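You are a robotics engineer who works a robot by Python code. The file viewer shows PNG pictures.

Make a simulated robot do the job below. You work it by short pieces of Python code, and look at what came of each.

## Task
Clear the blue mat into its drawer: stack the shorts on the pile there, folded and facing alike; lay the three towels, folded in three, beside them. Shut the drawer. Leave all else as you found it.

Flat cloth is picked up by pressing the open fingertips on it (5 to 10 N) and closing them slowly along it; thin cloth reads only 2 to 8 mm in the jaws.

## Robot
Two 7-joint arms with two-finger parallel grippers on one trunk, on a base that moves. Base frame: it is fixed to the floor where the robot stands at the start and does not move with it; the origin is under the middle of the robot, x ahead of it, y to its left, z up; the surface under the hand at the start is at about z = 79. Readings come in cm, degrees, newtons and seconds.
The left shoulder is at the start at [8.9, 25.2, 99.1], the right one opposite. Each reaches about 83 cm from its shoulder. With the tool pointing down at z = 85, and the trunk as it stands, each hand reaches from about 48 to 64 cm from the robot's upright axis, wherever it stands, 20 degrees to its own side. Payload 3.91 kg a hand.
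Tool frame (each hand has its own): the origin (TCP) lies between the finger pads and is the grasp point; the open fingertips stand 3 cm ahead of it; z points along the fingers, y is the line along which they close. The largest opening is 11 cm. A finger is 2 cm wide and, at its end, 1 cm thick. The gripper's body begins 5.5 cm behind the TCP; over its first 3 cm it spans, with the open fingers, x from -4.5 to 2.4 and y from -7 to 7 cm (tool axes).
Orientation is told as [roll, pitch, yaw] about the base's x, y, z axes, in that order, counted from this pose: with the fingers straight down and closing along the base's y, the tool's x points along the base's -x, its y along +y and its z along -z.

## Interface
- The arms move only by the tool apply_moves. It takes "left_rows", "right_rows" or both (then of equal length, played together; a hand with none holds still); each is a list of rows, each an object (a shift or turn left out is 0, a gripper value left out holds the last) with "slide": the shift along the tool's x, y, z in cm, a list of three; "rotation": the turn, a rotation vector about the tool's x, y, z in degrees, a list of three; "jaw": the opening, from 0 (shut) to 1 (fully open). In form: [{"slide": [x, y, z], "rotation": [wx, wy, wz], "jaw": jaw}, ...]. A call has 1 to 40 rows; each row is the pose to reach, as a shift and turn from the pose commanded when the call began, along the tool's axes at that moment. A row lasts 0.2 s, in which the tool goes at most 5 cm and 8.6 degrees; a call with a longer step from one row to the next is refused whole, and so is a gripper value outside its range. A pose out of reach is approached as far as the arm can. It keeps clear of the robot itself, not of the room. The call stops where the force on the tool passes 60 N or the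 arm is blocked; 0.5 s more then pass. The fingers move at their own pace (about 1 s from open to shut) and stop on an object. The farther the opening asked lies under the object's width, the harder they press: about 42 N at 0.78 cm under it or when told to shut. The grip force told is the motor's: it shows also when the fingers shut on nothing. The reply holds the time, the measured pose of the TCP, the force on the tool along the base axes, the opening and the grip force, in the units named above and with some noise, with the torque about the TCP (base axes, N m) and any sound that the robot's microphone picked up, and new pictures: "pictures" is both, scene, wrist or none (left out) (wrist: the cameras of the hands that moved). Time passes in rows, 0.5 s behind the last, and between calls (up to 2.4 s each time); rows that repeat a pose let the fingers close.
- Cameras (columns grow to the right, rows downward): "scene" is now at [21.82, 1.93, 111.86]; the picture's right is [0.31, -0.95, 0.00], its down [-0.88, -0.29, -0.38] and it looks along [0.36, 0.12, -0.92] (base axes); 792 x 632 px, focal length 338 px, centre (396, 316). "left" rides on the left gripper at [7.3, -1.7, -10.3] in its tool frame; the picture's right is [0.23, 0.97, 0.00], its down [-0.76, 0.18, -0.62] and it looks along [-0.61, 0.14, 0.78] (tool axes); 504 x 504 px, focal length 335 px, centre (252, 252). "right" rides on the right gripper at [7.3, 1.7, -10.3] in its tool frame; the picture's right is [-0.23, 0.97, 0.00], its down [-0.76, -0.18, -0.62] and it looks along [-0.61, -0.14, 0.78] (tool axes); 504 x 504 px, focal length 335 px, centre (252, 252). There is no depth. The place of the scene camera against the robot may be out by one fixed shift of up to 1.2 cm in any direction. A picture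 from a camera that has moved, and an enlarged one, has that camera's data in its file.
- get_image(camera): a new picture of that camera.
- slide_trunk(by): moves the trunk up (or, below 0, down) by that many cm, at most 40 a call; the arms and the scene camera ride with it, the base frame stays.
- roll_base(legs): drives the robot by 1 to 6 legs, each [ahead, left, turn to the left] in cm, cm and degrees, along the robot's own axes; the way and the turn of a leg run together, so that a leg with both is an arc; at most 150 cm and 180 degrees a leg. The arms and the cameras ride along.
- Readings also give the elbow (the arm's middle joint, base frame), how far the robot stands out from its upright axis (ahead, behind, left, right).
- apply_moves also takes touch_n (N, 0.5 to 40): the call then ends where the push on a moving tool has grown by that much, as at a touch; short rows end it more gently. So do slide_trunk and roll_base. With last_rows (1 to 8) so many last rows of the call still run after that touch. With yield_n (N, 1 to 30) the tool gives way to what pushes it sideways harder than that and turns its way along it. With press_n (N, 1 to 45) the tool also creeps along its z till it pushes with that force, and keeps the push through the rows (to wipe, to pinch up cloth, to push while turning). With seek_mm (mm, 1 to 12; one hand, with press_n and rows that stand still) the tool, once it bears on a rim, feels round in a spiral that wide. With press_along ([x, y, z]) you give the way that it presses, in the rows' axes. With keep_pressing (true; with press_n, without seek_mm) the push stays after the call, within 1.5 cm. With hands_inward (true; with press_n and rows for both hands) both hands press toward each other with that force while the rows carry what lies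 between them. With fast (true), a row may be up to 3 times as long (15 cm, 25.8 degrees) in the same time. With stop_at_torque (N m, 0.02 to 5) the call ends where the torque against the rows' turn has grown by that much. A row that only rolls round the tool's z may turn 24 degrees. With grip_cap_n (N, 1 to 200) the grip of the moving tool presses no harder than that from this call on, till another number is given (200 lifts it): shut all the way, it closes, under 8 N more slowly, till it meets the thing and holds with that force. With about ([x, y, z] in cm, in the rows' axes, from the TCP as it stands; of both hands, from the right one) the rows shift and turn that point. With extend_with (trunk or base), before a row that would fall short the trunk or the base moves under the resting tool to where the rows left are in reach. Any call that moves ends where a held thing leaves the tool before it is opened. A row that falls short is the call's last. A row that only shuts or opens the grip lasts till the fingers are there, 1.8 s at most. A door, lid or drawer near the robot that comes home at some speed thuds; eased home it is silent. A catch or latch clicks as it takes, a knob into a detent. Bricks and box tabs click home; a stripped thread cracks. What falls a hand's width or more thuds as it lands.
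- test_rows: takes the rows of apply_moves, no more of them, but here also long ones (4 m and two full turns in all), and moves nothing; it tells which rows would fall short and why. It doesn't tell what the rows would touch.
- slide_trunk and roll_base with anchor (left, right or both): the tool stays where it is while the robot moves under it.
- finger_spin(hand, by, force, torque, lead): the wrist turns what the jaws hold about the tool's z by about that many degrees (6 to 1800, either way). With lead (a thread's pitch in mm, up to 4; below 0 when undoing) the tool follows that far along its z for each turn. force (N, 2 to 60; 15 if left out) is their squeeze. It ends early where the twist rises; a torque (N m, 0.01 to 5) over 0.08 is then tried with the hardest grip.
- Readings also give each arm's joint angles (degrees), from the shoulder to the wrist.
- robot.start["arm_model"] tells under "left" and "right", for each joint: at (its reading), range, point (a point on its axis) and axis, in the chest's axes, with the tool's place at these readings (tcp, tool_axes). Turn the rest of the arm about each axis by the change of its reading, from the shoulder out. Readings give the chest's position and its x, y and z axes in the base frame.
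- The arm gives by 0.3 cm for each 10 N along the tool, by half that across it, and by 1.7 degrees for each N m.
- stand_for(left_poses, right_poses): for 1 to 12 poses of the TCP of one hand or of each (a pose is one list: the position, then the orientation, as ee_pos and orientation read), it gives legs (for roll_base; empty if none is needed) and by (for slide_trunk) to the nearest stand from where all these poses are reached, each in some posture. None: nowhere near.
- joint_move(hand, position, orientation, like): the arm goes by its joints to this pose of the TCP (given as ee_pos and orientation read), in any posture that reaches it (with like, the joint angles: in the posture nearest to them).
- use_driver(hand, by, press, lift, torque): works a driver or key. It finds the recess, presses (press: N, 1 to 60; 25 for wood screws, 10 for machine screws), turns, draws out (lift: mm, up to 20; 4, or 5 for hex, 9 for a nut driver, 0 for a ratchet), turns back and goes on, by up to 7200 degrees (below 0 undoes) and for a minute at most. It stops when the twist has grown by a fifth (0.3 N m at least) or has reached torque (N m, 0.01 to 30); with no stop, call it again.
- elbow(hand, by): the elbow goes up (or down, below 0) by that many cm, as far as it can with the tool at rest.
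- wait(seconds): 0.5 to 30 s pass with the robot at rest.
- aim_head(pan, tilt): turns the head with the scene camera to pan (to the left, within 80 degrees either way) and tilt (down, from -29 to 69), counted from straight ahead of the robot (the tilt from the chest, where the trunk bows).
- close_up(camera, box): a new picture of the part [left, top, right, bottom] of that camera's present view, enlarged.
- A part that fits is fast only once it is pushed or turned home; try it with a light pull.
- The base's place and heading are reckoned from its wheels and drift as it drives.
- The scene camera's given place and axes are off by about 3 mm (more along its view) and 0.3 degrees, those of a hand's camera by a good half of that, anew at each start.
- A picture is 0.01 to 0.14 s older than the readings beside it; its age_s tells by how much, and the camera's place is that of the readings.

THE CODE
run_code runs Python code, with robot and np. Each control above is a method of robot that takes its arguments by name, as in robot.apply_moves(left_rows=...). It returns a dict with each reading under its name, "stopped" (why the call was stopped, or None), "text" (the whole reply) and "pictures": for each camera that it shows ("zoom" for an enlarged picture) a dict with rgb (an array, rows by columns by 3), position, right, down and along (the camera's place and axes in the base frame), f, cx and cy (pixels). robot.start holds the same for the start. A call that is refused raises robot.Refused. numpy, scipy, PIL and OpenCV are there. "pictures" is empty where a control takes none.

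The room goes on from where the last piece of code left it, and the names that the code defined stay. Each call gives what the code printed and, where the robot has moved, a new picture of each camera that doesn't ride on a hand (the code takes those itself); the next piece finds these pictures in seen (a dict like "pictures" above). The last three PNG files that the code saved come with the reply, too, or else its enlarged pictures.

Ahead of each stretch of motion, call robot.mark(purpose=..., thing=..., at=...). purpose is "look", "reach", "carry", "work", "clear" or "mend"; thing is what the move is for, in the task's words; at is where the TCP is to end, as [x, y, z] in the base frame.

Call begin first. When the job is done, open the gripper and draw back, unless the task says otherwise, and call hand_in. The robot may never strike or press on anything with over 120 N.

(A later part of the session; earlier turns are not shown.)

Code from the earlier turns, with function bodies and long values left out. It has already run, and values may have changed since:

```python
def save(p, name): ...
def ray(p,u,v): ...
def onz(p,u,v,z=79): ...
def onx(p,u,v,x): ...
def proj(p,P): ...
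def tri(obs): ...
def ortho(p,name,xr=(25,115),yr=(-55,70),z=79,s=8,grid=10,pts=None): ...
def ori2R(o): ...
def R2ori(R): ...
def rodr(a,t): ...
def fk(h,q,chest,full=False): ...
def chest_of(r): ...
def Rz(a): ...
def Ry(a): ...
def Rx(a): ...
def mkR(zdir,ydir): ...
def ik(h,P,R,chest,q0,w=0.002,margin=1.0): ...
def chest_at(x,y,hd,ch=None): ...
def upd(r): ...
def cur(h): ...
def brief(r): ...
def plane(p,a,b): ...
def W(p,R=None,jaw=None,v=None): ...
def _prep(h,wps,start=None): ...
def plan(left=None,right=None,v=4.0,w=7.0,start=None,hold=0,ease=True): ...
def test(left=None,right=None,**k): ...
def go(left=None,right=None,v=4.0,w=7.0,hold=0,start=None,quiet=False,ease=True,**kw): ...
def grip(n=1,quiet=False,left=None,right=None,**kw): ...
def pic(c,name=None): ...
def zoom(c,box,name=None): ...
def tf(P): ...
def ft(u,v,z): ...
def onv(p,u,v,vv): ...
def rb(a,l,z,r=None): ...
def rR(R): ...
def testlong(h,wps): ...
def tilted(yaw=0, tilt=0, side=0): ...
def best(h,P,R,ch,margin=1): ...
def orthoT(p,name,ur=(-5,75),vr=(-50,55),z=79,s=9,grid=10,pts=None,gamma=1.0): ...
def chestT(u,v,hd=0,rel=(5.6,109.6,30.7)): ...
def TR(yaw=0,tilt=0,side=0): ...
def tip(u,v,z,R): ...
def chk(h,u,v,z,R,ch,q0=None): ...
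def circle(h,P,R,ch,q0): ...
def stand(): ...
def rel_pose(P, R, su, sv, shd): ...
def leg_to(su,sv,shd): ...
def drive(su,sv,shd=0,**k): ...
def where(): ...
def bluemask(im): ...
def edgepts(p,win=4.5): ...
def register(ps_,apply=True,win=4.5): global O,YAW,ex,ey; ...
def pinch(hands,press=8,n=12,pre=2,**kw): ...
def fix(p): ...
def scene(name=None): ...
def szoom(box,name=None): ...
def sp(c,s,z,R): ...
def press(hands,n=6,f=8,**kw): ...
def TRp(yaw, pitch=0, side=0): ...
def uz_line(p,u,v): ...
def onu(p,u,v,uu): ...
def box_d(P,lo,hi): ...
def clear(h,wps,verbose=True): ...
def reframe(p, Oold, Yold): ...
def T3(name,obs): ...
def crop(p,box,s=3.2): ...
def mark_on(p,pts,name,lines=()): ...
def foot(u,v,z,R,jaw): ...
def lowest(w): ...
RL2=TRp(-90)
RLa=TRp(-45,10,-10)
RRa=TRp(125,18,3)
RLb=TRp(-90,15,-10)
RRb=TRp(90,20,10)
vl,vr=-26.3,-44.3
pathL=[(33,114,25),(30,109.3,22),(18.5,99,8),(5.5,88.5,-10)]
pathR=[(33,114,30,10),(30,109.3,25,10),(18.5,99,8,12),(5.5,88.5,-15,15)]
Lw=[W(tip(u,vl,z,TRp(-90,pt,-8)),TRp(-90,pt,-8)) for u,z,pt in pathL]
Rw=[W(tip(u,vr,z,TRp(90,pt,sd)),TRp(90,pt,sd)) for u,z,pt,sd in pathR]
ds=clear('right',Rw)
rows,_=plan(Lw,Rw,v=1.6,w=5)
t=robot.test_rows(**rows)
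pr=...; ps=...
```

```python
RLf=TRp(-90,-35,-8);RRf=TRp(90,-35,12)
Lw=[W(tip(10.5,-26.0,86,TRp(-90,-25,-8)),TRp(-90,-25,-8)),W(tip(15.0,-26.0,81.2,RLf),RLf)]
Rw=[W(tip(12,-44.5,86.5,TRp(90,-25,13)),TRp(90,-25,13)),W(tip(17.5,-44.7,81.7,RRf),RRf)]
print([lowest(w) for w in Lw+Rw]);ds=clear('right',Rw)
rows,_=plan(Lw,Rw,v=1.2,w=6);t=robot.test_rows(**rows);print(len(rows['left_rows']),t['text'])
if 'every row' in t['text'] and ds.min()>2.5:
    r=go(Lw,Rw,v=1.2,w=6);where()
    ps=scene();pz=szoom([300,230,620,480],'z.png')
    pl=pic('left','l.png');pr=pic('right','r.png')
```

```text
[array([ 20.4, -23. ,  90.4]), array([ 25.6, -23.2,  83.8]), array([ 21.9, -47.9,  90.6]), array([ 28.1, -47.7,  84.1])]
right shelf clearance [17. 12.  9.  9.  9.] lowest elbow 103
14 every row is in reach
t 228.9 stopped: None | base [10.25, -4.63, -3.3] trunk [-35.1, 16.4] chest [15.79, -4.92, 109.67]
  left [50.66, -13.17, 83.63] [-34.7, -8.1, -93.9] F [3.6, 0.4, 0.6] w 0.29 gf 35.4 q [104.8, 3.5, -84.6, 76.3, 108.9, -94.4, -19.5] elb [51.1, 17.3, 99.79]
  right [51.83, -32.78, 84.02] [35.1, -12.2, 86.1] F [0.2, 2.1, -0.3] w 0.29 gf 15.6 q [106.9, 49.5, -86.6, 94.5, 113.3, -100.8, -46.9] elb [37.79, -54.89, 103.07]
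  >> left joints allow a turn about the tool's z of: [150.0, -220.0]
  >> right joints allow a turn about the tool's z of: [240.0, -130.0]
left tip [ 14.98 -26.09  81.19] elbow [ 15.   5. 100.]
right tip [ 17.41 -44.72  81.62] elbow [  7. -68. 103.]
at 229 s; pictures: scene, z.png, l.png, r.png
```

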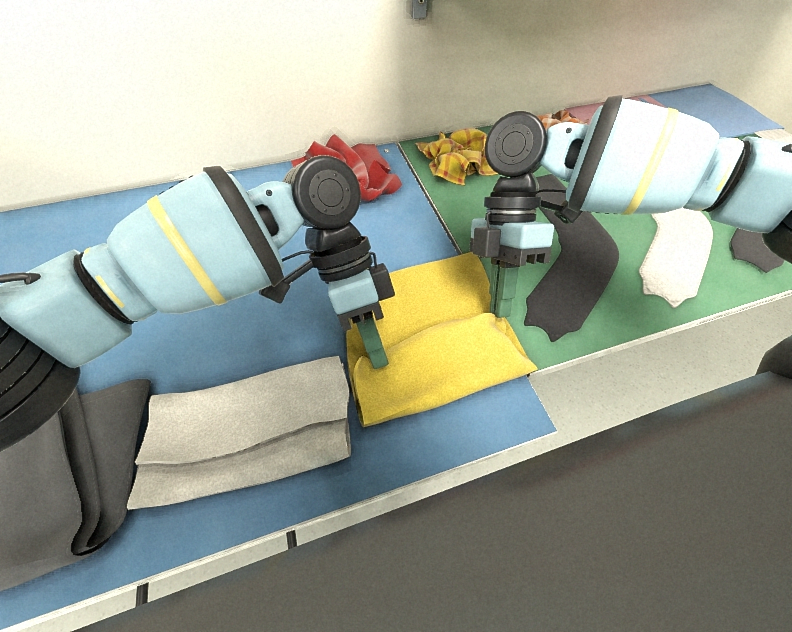

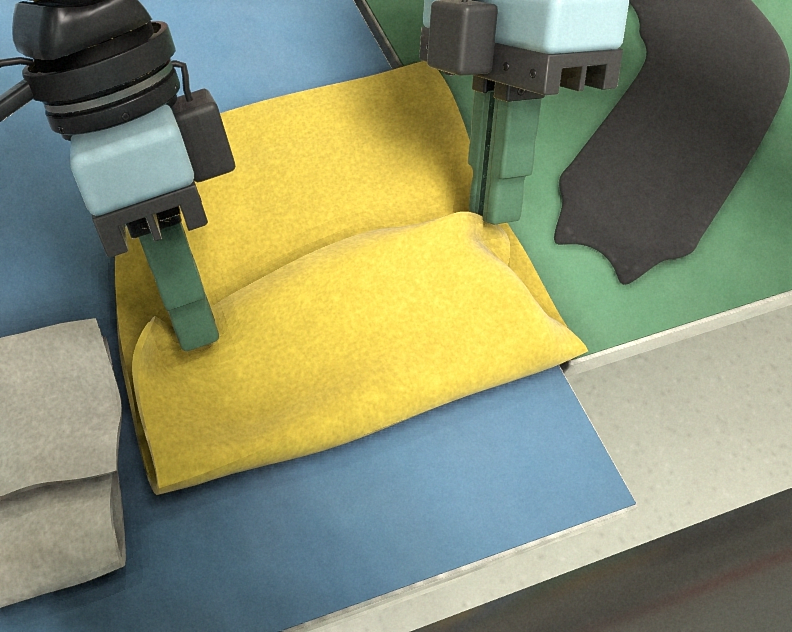

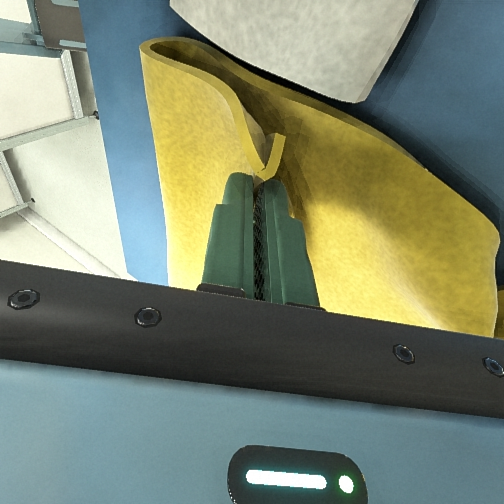

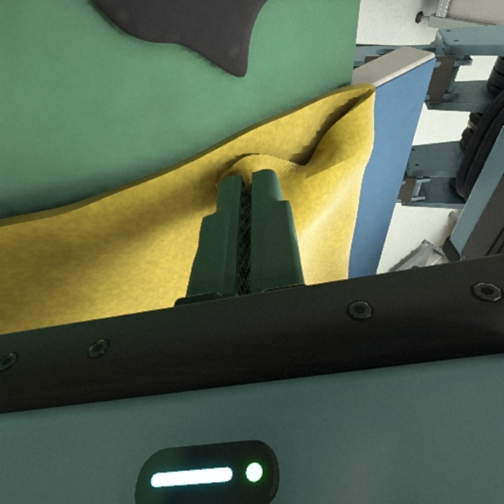

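```python
print('fold',tf(onz(pz,158,490,79.6)),tf(onz(pz,587,350,79.6)),tf(onz(pz,380,425,79.6)),'far',tf(onz(pz,425,62,79.4)),tf(onz(pz,230,112,79.4)),tf(onz(pl,498,235,79.2)),tf(onz(pl,141,45,79.4)))
orthoT(pz,'o.png',z=79.6,ur=(0,36),vr=(-54,-16),s=18,grid=2);
```

```text
fold [  8.04 -22.19  79.6 ] [  8.19 -47.23  79.6 ] [  7.73 -34.4   79.6 ] far [ 31.32 -47.91  79.4 ] [ 31.14 -33.33  79.4 ] [ 23.89 -23.85  79.2 ] [  6.22 -22.54  79.4 ]
at 229 s; pictures: o.png
```

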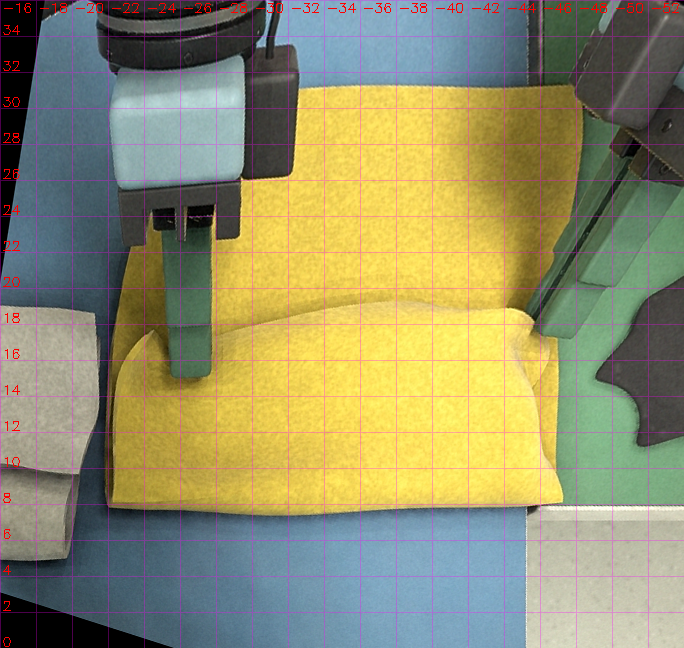

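```python
robot.mark(purpose='clear', thing='yellow towel', at=list(tip(30,-18,88,RL2)))
Lw=[W(tip(14.8,-26.0,82.8,RLf),RLf,0.0,v=0.8),W(tip(15.3,-26.0,83.8,RLf),RLf,0.25,v=0.4),W(tip(20,-24,88,TRp(-90,-20,-8)),TRp(-90,-20,-8),0.33,v=2),W(tip(28,-17,88,TRp(-90,0,-8)),TRp(-90,0,-8),0.37)]
Rw=[W(tip(17.3,-45.2,83.2,RRf),RRf,0.0,v=0.8),W(tip(17.6,-45.6,84,RRf),RRf,0.25,v=0.4),W(tip(21,-46.5,87,TRp(90,-20,8)),TRp(90,-20,8),0.33,v=2),W(tip(28,-46,86,TRp(90,0,0)),TRp(90,0,0),0.37)]
ds=clear('right',Rw)
rows,_=plan(Lw,Rw,v=2.5);t=robot.test_rows(**rows);print(len(rows['left_rows']),t['text'])
if 'every row' in t['text'] and ds.min()>2.5:
    r=go(Lw,Rw,v=2.5);where()
    ps=scene();pz=szoom([300,230,620,480],'z.png')
    pl=pic('left','l.png');pr=pic('right','r.png')
```

```text
right shelf clearance [9. 8. 8. 8. 7. 6. 4. 4. 4. 4. 4.] lowest elbow 103
14 every row is in reach
t 232.3 stopped: None | base [10.25, -4.63, -3.3] trunk [-35.1, 16.4] chest [15.79, -4.92, 109.67]
  left [62.66, -4.81, 90.98] [-0.4, -7.8, -93.9] F [3.9, 2.5, 0.5] w 4.01 gf 0.1 q [117.2, 19.4, -83.3, 90.7, 89.7, -88.3, -19.5] elb [51.81, 26.41, 107.0]
  right [60.73, -34.1, 88.96] [0.1, 0.2, 86.3] F [0.0, 0.3, -0.3] w 4.06 gf 0.1 q [117.2, 50.0, -86.5, 102.2, 87.9, -91.5, -37.7] elb [38.2, -55.1, 107.41]
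  >> left joints allow a turn about the tool's z of: [150.0, -190.0]
  >> right joints allow a turn about the tool's z of: [210.0, -130.0]
left tip [ 28.1  -17.04  88.01] elbow [ 15.  14. 107.]
right tip [ 28.09 -45.99  85.96] elbow [  7. -68. 107.]
at 232 s; pictures: scene, z.png, l.png, r.png
```

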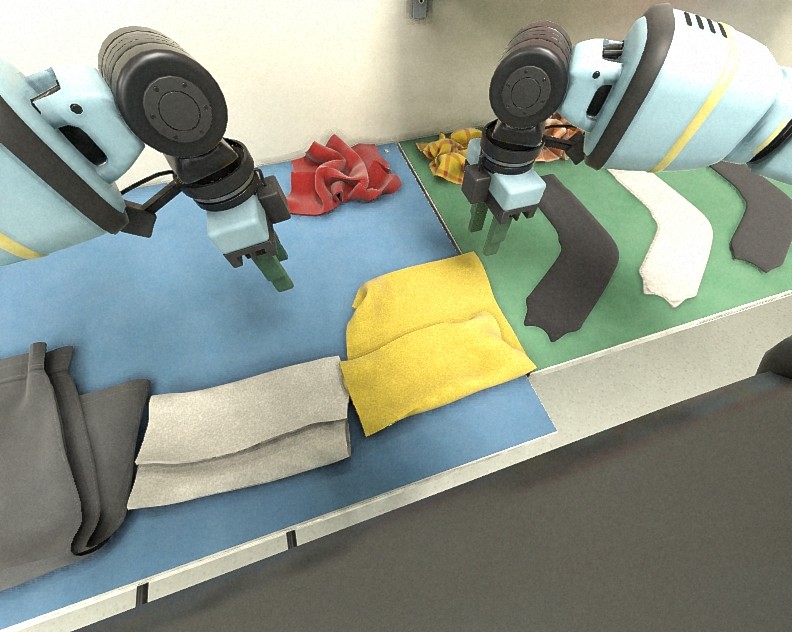

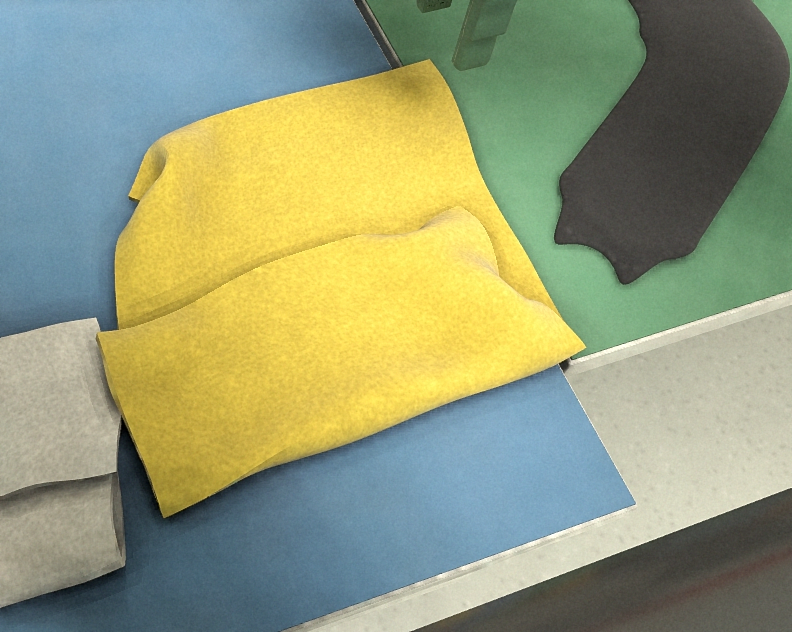

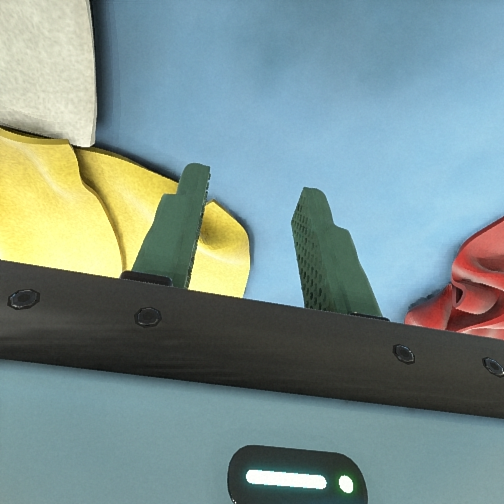

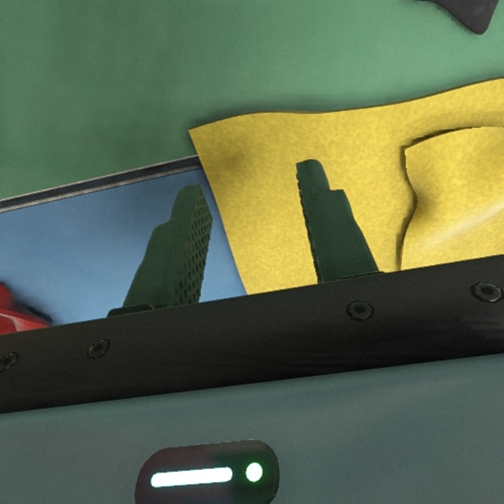

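```python
pa=szoom([335,260,415,340],'za.png');pb=szoom([450,295,545,385],'zb.png')
orthoT(pz,'o.png',z=79.6,ur=(0,36),vr=(-54,-16),s=18,grid=2);
```

```text
at 232 s; pictures: za.png, zb.png, o.png
```

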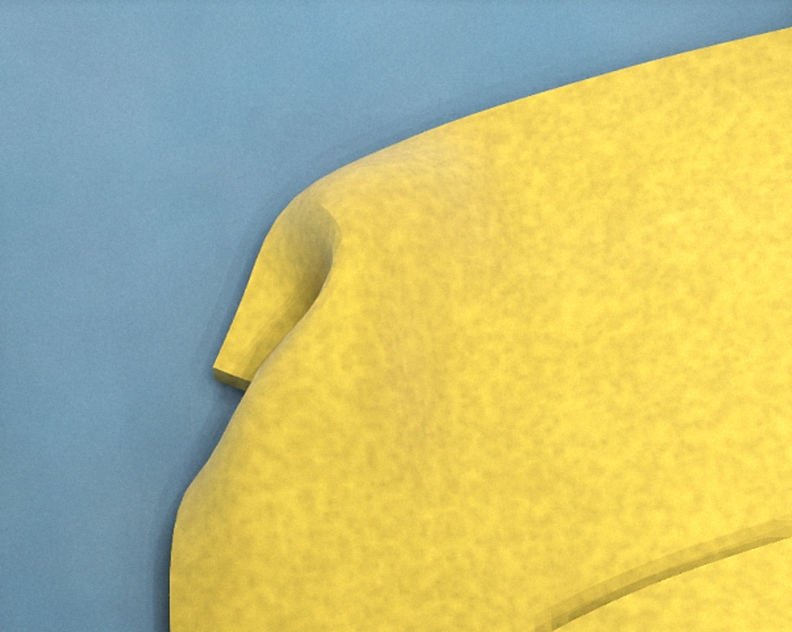

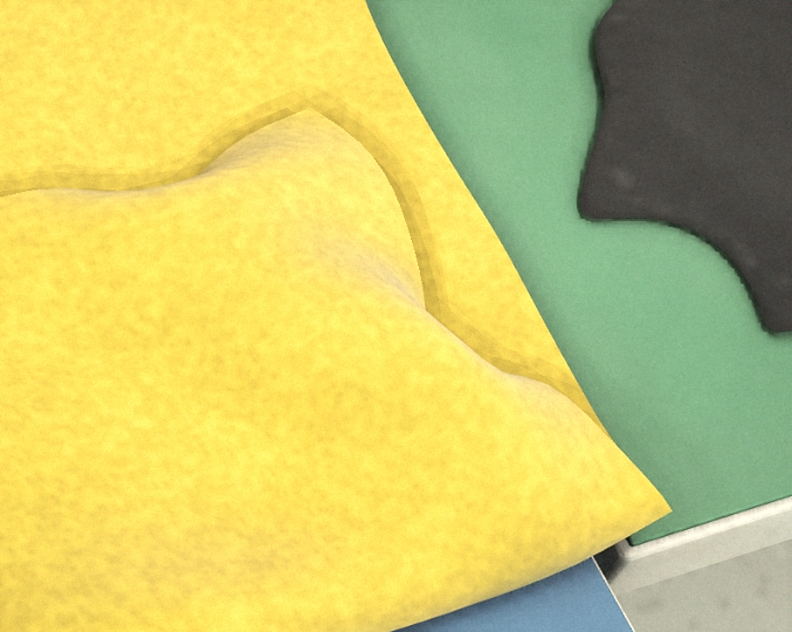

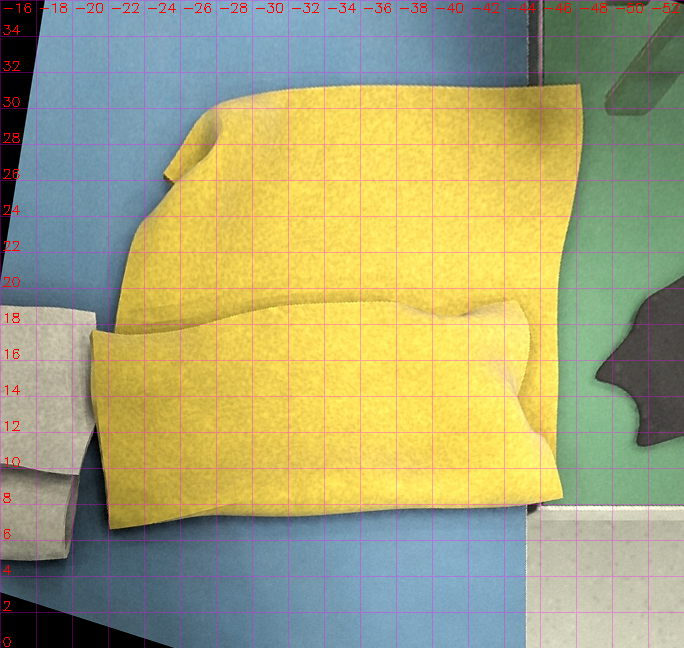

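```python
RL2y=TRp(-90,0,-12);RR2y=TRp(90,0,8)
robot.mark(purpose='reach', thing='yellow towel', at=list(tip(28.7,-30,79.3,RL2y)))
Lw=[W(tip(28.7,-28.5,83.5,RL2y),RL2y,0.36),W(tip(28.65,-30.0,80.2,RL2y),RL2y,0.36,v=2)]
Rw=[W(tip(28.8,-44.6,83,RR2y),RR2y,0.36),W(tip(28.8,-44.1,80.5,RR2y),RR2y,0.36,v=2)]
rows,_=plan(Lw,Rw,v=3);t=robot.test_rows(**rows);print(len(rows['left_rows']),t['text'])
if 'every row' in t['text']:
    r=go(Lw,Rw,v=3,quiet=True)
    r=pinch(['left','right'],press=8,n=4,pre=5)
    ps=scene();pl=pic('left','l.png');pr=pic('right','r.png')
    orthoT(ps,'o.png',z=79.6,ur=(0,36),vr=(-54,-16),s=18,grid=2);
```

```text
7 every row is in reach
t 242.1 stopped: None | base [10.25, -4.63, -3.3] trunk [-35.1, 16.4] chest [15.67, -4.88, 109.75]
  left [62.28, -17.88, 82.1] [0.2, -12.3, -93.5] F [3.4, 2.1, 8.0] w 0.46 gf 35.0 q [109.3, -0.6, -88.2, 70.2, 82.7, -76.3, -19.8] elb [51.42, 14.92, 102.3]
  right [61.53, -32.51, 82.76] [-0.1, -7.8, 86.3] F [-1.2, -0.6, 7.2] w 0.79 gf 4.3 q [108.3, 49.7, -85.5, 98.8, 86.4, -80.5, -41.1] elb [37.88, -54.99, 103.9]
  >> left joints allow a turn about the tool's z of: [150.0, -190.0]
  >> right joints allow a turn about the tool's z of: [210.0, -130.0]
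left tip [ 28.61 -30.33  79.17] elbow [ 16.   2. 102.]
right tip [ 28.8  -43.94  79.79] elbow [  7. -68. 104.]
at 242 s; pictures: scene, l.png, r.png, o.png
```

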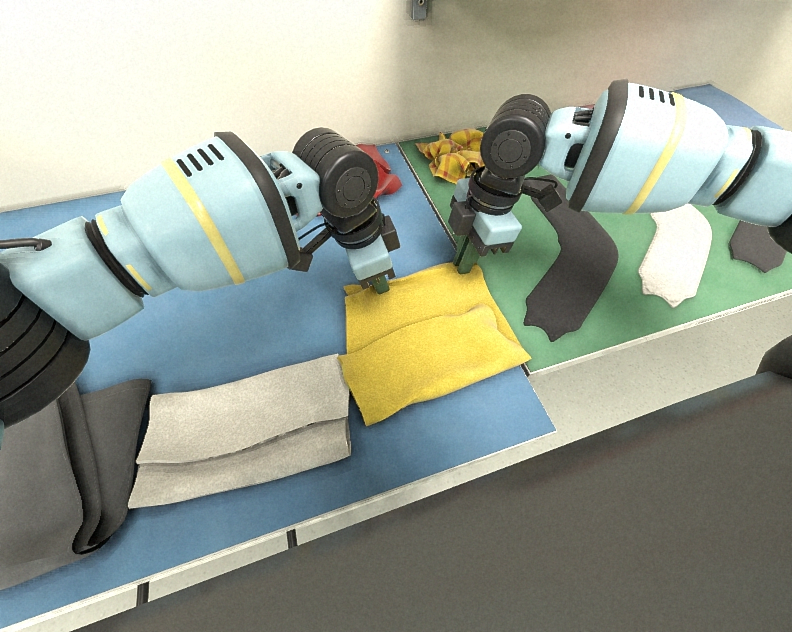

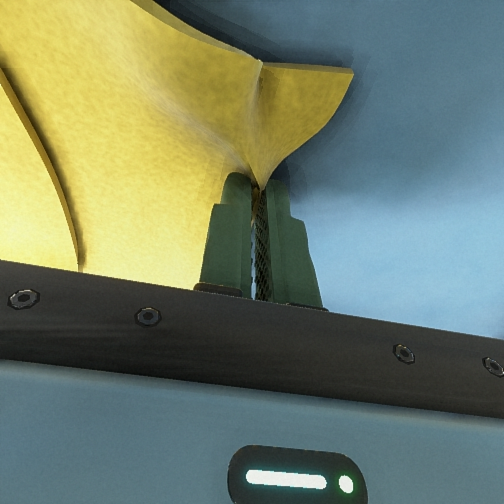

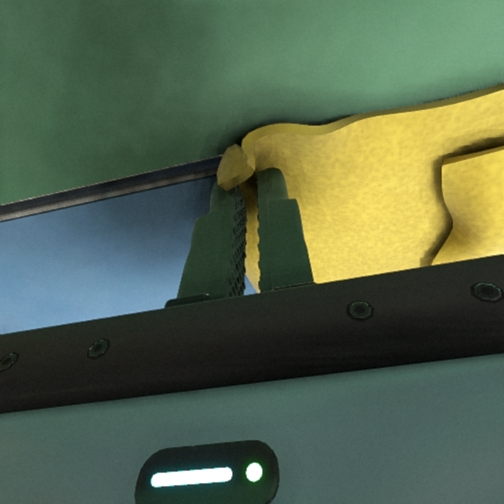

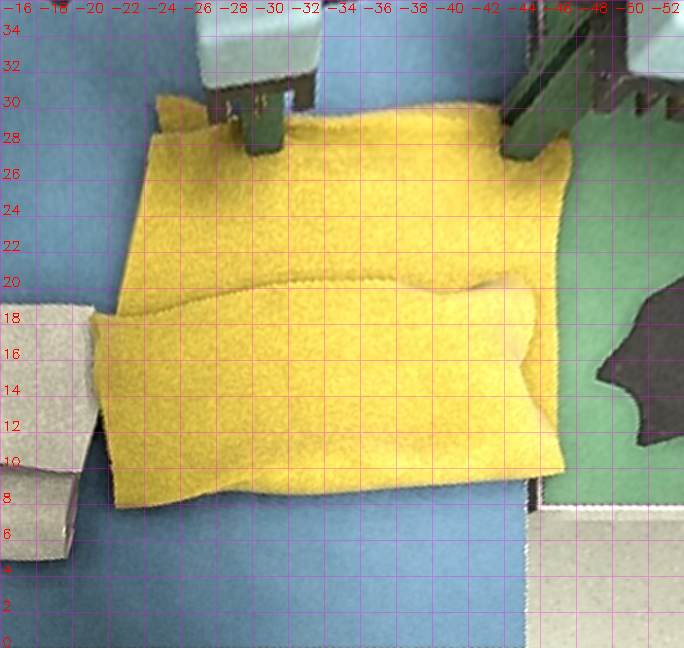

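```python
robot.mark(purpose='work', thing='yellow towel', at=list(tip(15.0,-30,81.5,RL2y)))
Lw=[W(tip(28.5,-30.3,79.6,RL2y),RL2y,0.0,v=0.15),W(tip(27.6,-30.2,82.5,RL2y),RL2y,v=1.0)]
Rw=[W(tip(28.7,-44.0,80.1,RR2y),RR2y,0.0,v=0.15),W(tip(27.8,-43.9,83,RR2y),RR2y,v=1.0)]
r=go(Lw,Rw,v=1.0);where();pr=pic('right','r.png')
```

```text
t 244.2 stopped: None | base [10.25, -4.63, -3.3] trunk [-35.1, 16.4] chest [15.78, -4.92, 109.75]
  left [61.38, -17.65, 85.03] [0.0, -11.8, -93.4] F [4.1, 0.9, 0.1] w 0.43 gf 35.0 q [111.5, 0.4, -86.4, 74.2, 83.7, -79.6, -16.9] elb [51.7, 15.4, 103.61]
  right [60.52, -32.44, 85.52] [0.1, -8.1, 86.3] F [-0.1, 1.5, -0.1] w 0.38 gf 34.1 q [110.2, 51.3, -83.6, 102.3, 88.5, -83.5, -39.4] elb [37.3, -55.61, 104.9]
  >> left joints allow a turn about the tool's z of: [150.0, -190.0]
  >> right joints allow a turn about the tool's z of: [210.0, -130.0]
left tip [ 27.68 -30.14  82.09] elbow [ 16.   3. 104.]
right tip [ 27.77 -43.92  82.55] elbow [  6. -69. 105.]
at 244 s; pictures: scene, r.png
```

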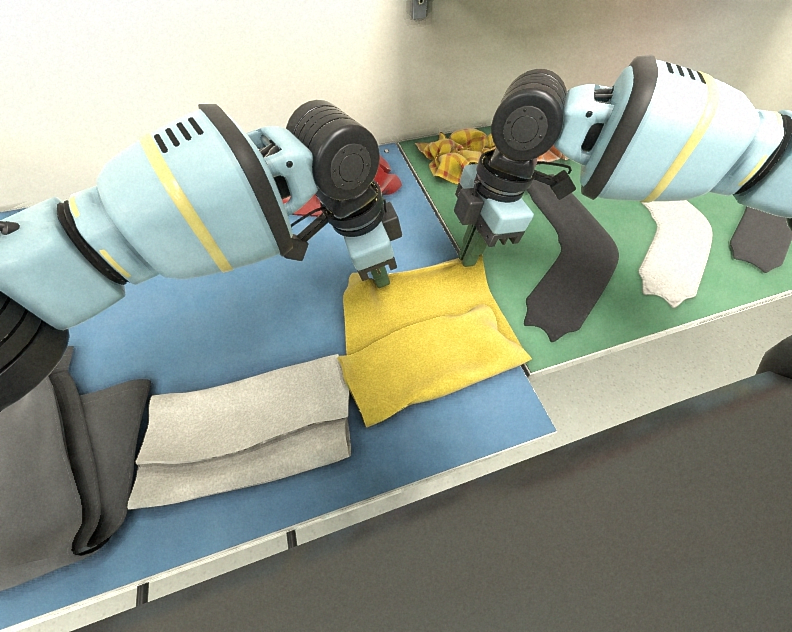

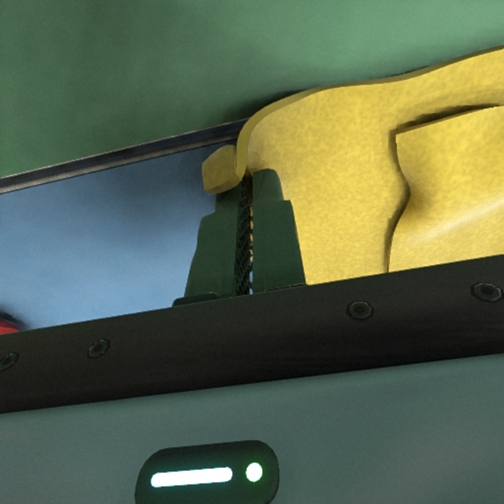

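```python
arc=[(25,85.3,5),(20.5,86.6,10),(16,84.8,14),(13.6,81.7,15)]
Lw=[W(tip(u-0.3*i/3,-30.1+0.3*i,z-0.2,TRp(-90,pt,-12)),TRp(-90,pt,-12)) for i,(u,z,pt) in enumerate(arc)]
Rw=[W(tip(u+0.7*i/3,-43.9+0.3*i,z+0.3,TRp(90,pt*0.7,10)),TRp(90,pt*0.7,10)) for i,(u,z,pt) in enumerate(arc)]
rows,_=plan(Lw,Rw,v=1.2);t=robot.test_rows(**rows);print(len(rows['left_rows']),t['text'])
if 'every row' in t['text']:
    r=go(Lw,Rw,v=1.2);where()
    pl=pic('left','l.png');pr=pic('right','r.png')
```

```text
17 every row is in reach
t 247.9 stopped: None | base [10.25, -4.63, -3.3] trunk [-35.1, 16.4] chest [15.83, -4.92, 109.67]
  left [46.28, -15.63, 84.39] [14.7, -12.2, -94.1] F [4.5, 0.9, 0.6] w 0.43 gf 33.8 q [113.3, 4.2, -95.5, 115.2, 62.6, -82.1, 24.1] elb [51.99, 17.59, 104.1]
  right [46.53, -30.7, 84.94] [-10.5, -10.1, 86.4] F [0.1, 0.9, 0.3] w 0.36 gf 34.5 q [105.3, 69.1, -85.3, 140.1, 72.1, -75.2, -16.9] elb [28.4, -60.98, 105.02]
  >> left joints allow a turn about the tool's z of: [210.0, -170.0]
  >> right joints allow a turn about the tool's z of: [190.0, -150.0]
left tip [ 13.24 -29.1   81.55] elbow [ 16.   5. 104.]
right tip [ 14.25 -42.99  82.04] elbow [ -2. -75. 105.]
at 248 s; pictures: scene, l.png, r.png
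```

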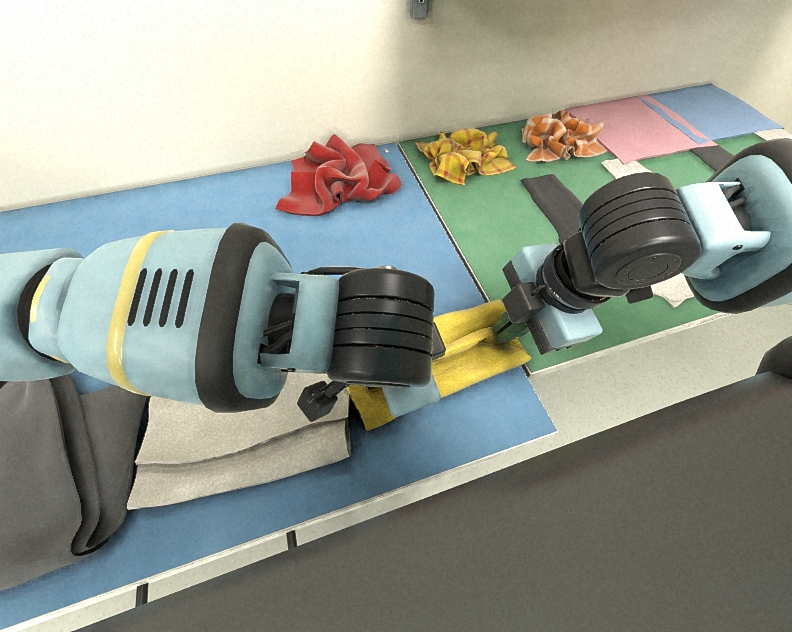

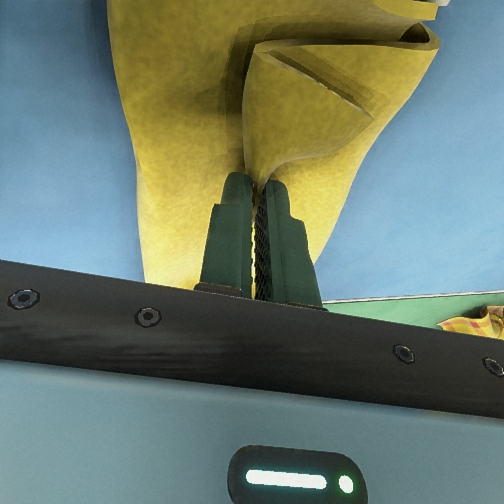

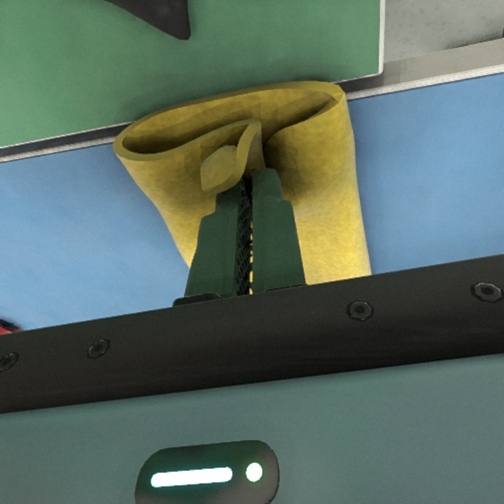

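```python
robot.mark(purpose='clear', thing='yellow towel', at=list(tip(14,-20,88,RL2y)))
Lw=[W(tip(11.6,-29,81.6,TRp(-90,10,-12)),TRp(-90,10,-12),0.35,v=0.45),W(tip(7.5,-28,82.0,TRp(-90,-3,-12)),TRp(-90,-3,-12),0.35,v=1.2),W(tip(8,-25,86,TRp(-90,-5,-12)),TRp(-90,-5,-12),0.37),W(tip(16,-12,90,TRp(-90,0,-12)),TRp(-90,0,-12),0.37)]
Rw=[W(tip(12.6,-43,82.1,TRp(90,6,10)),TRp(90,6,10),0.35,v=0.45),W(tip(8.5,-43,82.5,TRp(90,-7,10)),TRp(90,-7,10),0.35,v=1.2),W(tip(9,-44,86.5,TRp(90,-8,10)),TRp(90,-8,10),0.37),W(tip(16,-48,90,TRp(90,0,10)),TRp(90,0,10),0.37)]
rows,_=plan(Lw,Rw);t=robot.test_rows(**rows);print(len(rows['left_rows']),t['text'])
if 'every row' in t['text']:
    r=go(Lw,Rw);where()
    ps=scene();pz=szoom([310,270,570,460],'z.png')
    orthoT(pz,'o.png',z=80.2,ur=(0,28),vr=(-54,-16),s=18,grid=2)
    prd=szoom([265,120,420,230],'zr.png')
```

```text
13 every row is in reach
t 250.9 stopped: None | base [10.25, -4.63, -3.3] trunk [-35.1, 16.4] chest [15.83, -4.93, 109.72]
  left [50.89, 1.23, 92.91] [0.1, -11.9, -93.6] F [4.1, 1.9, 0.4] w 4.03 gf 0.0 q [115.2, 35.9, -78.6, 123.8, 91.2, -87.4, -2.6] elb [48.6, 35.5, 106.52]
  right [48.6, -35.87, 92.92] [0.2, -9.8, 86.2] F [-0.1, 0.5, -0.5] w 4.03 gf 0.0 q [114.5, 71.4, -77.1, 127.6, 98.2, -88.6, -33.3] elb [27.5, -61.49, 107.9]
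  >> left joints allow a turn about the tool's z of: [170.0, -170.0]
  >> right joints allow a turn about the tool's z of: [200.0, -140.0]
left tip [ 16.   -11.98  89.97] elbow [ 11.  23. 107.]
right tip [ 16.1  -48.02  89.96] elbow [ -3. -75. 108.]
at 251 s; pictures: scene, z.png, o.png, zr.png
```

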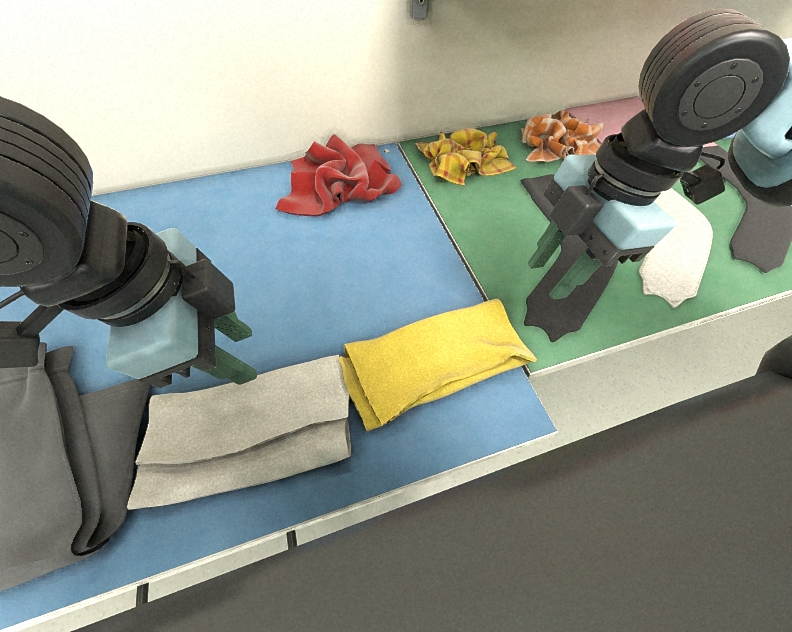

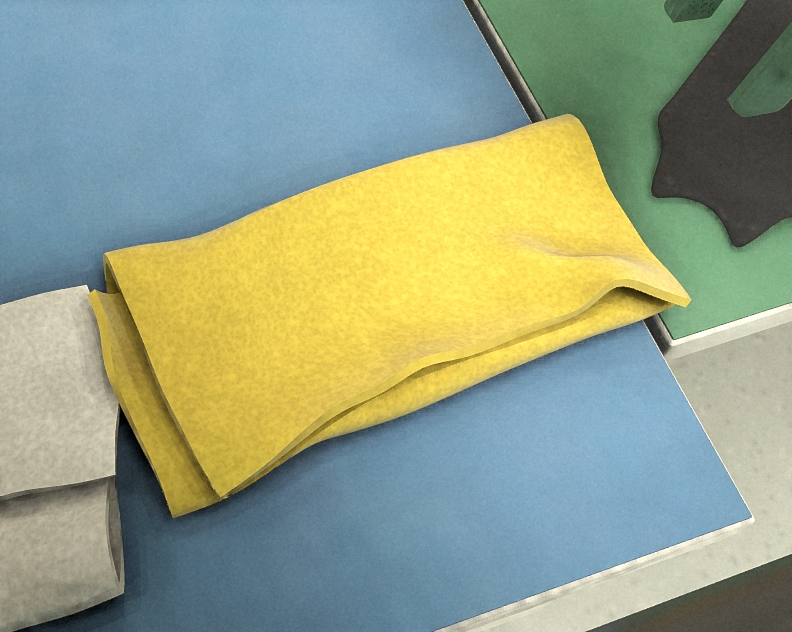

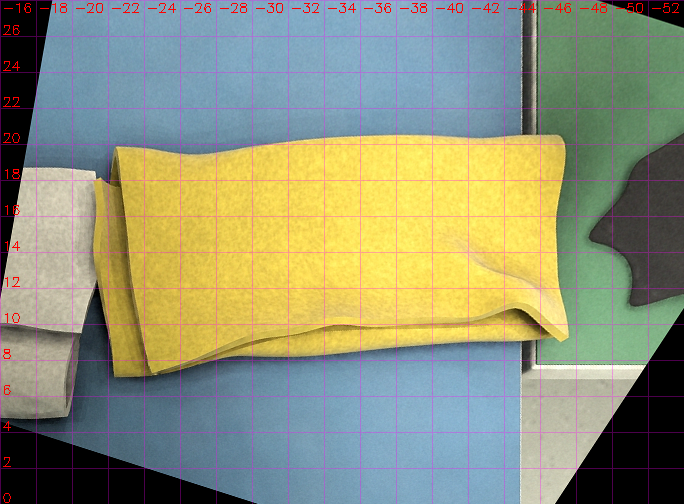

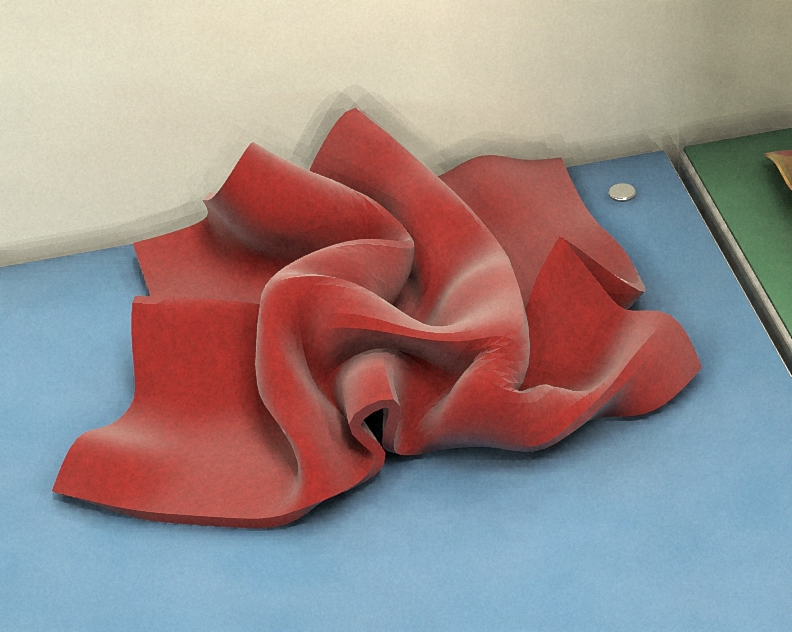

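```python
pwz=szoom([115,335,375,525],'zw.png');pl=pic('left','l.png')
orthoT(pwz,'o.png',z=80.4,ur=(0,26),vr=(-26,10),s=20,grid=2);
```

```text
at 251 s; pictures: zw.png, l.png, o.png
```

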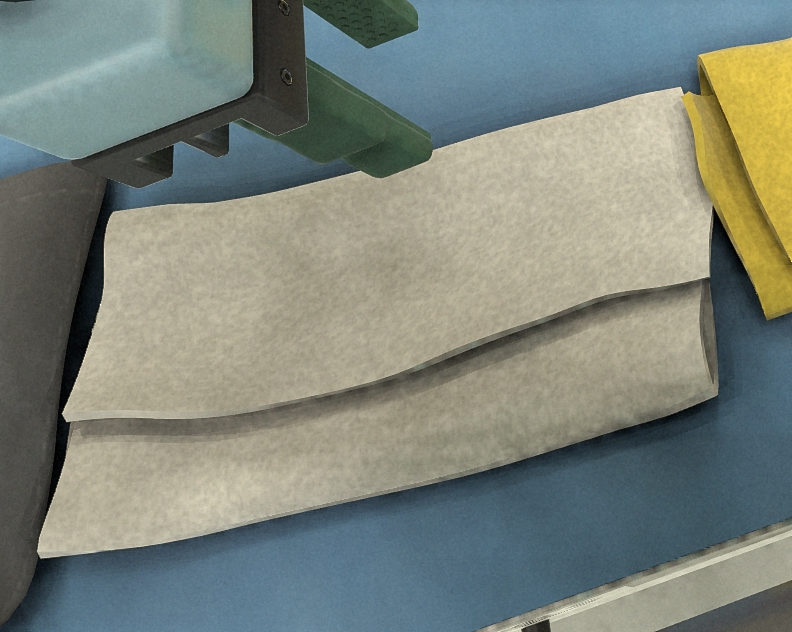

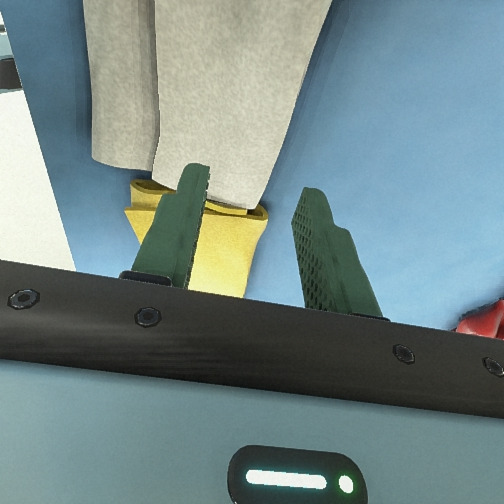

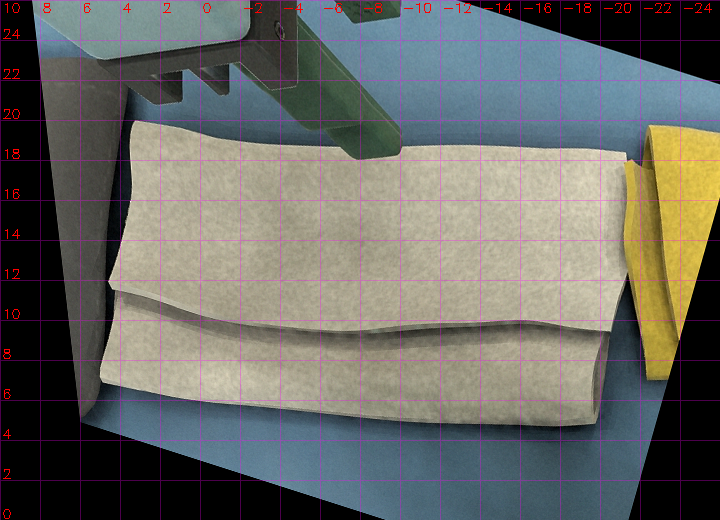

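```python
T3('f2 corner',[(pwz,710,278),(pl,152,178)]);T3('fold2 corner',[(pwz,682,88),(pl,255,208)]);T3('fold1',[(pwz,716,396),(pl,93,157)])
RW0=TRp(-3,-6,0)
robot.mark(purpose='mend', thing='white towel', at=list(tip(27,-9,80,RW0)))
Lw=[W(tip(7.4,-7.8,84,RW0),RW0,1.0),W(tip(7.5,-7.8,80.2,RW0),RW0,1.0,v=1.5),W(tip(13,-8.1,80.0,RW0),RW0,v=1.0),W(tip(21,-8.5,79.9,RW0),RW0,v=1.2),W(tip(26,-8.8,79.8,RW0),RW0,v=1.2),W(tip(27.5,-8.8,84,RW0),RW0,v=2)]
rows,_=plan(Lw,None);t=robot.test_rows(**rows);print(len(rows['left_rows']),t['text'])
if 'every row' in t['text']:
    r=go(Lw[:2],None,quiet=True);pl=pic('left','l0.png')
    r=go(Lw[2:],None);where();pl=pic('left','l.png')
    ps=scene();orthoT(ps,'o.png',z=79.6,ur=(0,34),vr=(-28,10),s=18,grid=2)
```

```text
f2 corner [  9.4 -20.5  80.2] 2.0
fold2 corner [ 18.1 -21.3  80.5] 3.8
fold1 [  4.9 -19.7  80.1] 0.4
35 every row is in reach
t 259.2 stopped: None | base [10.25, -4.63, -3.3] trunk [-35.1, 16.4] chest [15.82, -4.92, 109.65]
  left [62.83, 3.01, 87.05] [-0.4, 5.7, -7.1] F [0.1, -0.1, 0.4] w 10.99 gf 0.1 q [115.6, 26.4, -87.4, 91.7, 90.7, -92.8, 61.7] elb [50.7, 30.39, 106.0]
  right [48.52, -35.85, 92.93] [0.0, -9.8, 86.2] F [-0.1, 0.0, -0.3] w 4.03 gf 0.0 q [114.6, 71.5, -77.0, 127.8, 98.2, -88.6, -33.2] elb [27.5, -61.49, 107.9]
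  >> left joints allow a turn about the tool's z of: [230.0, -110.0]
left tip [27.49 -8.82 84.06] elbow [ 14.  18. 106.]
right tip [ 16.03 -48.01  89.97] elbow [ -3. -75. 108.]
at 259 s; pictures: scene, l0.png, l.png, o.png
```

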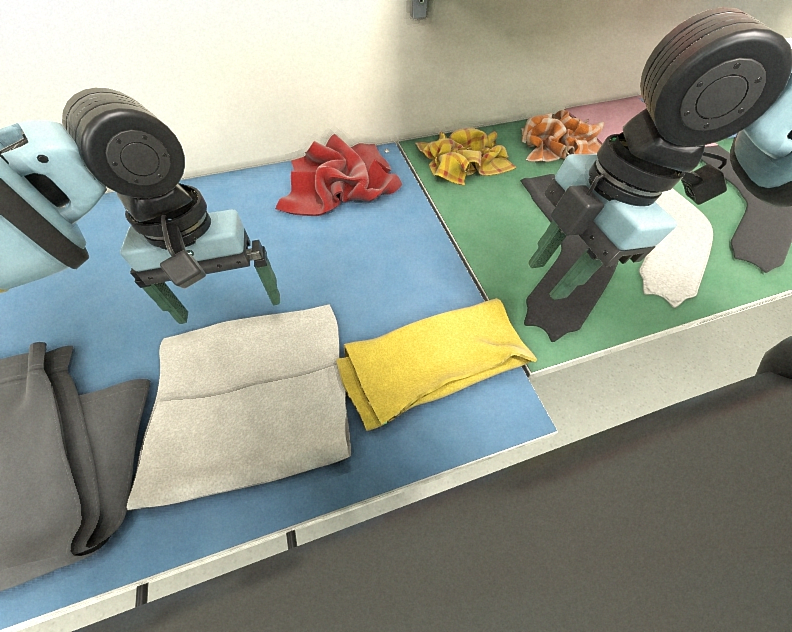

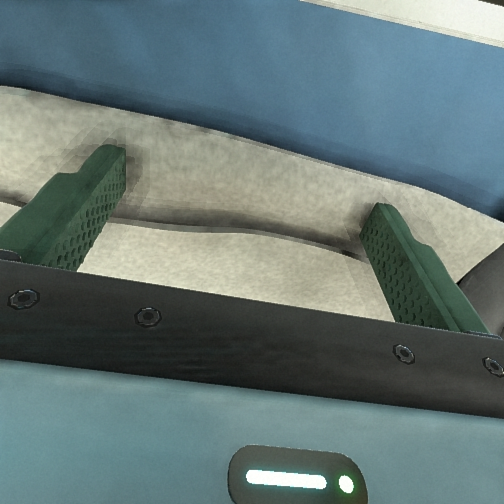

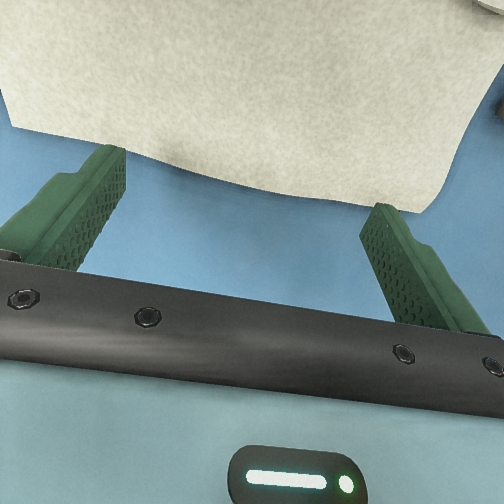

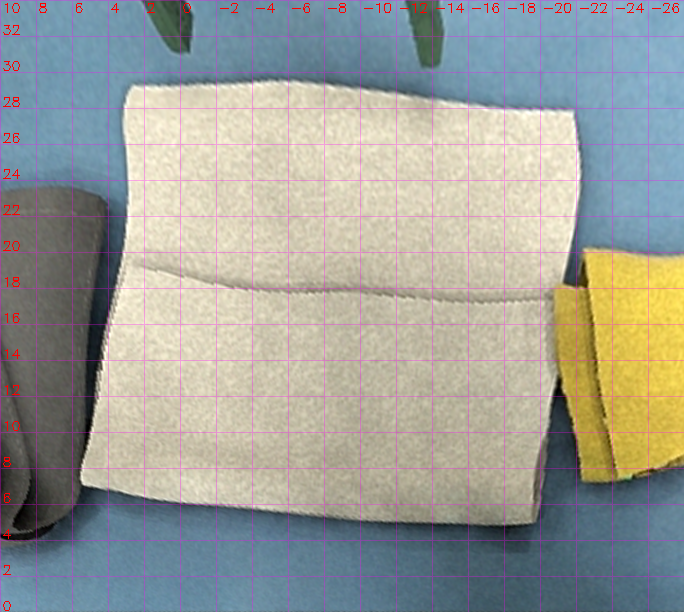

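```python
RW1=TRp(-4,0,0)
Lw=[W(tip(21.5,-8.3,81.5,RW1),RW1,1.0,v=2),W(tip(20,-8.3,79.42,RW1),RW1,v=0.8),W(tip(16.6,-8.1,79.38,RW1),RW1,v=0.6),W(tip(16.6,-8.1,80.6,RW1),RW1,v=0.8),W(tip(21,-4,85,TRp(-40,0)),TRp(-40,0),0.6),W(tip(26,0.8,85,TRp(-92,0)),TRp(-92,0),0.36)]
rows,_=plan(Lw,None);t=robot.test_rows(**rows);print(len(rows['left_rows']),t['text'])
if 'every row' in t['text']:
    r=go(Lw,None);where();pl=pic('left','l.png')
    ps=scene();orthoT(ps,'o.png',z=79.6,ur=(0,34),vr=(-28,10),s=18,grid=2)
```

```text
28 every row is in reach
t 265.5 stopped: None | base [10.25, -4.63, -3.3] trunk [-35.1, 16.4] chest [15.83, -4.93, 109.63]
  left [61.69, 12.7, 87.93] [-0.3, 0.1, -95.7] F [3.8, 2.6, 0.1] w 3.94 gf 0.1 q [117.7, 43.7, -88.9, 105.8, 87.8, -89.8, -30.2] elb [46.3, 39.38, 107.31]
  right [48.52, -35.86, 92.92] [0.0, -9.8, 86.2] F [-0.6, 0.1, -0.6] w 4.03 gf 0.1 q [114.6, 71.5, -77.0, 127.8, 98.2, -88.7, -33.1] elb [27.5, -61.6, 107.8]
  >> left joints allow a turn about the tool's z of: [140.0, -200.0]
left tip [26.01  0.79 84.93] elbow [  9.  26. 107.]
right tip [ 16.03 -48.02  89.96] elbow [ -3. -76. 108.]
at 265 s; pictures: scene, l.png, o.png
```

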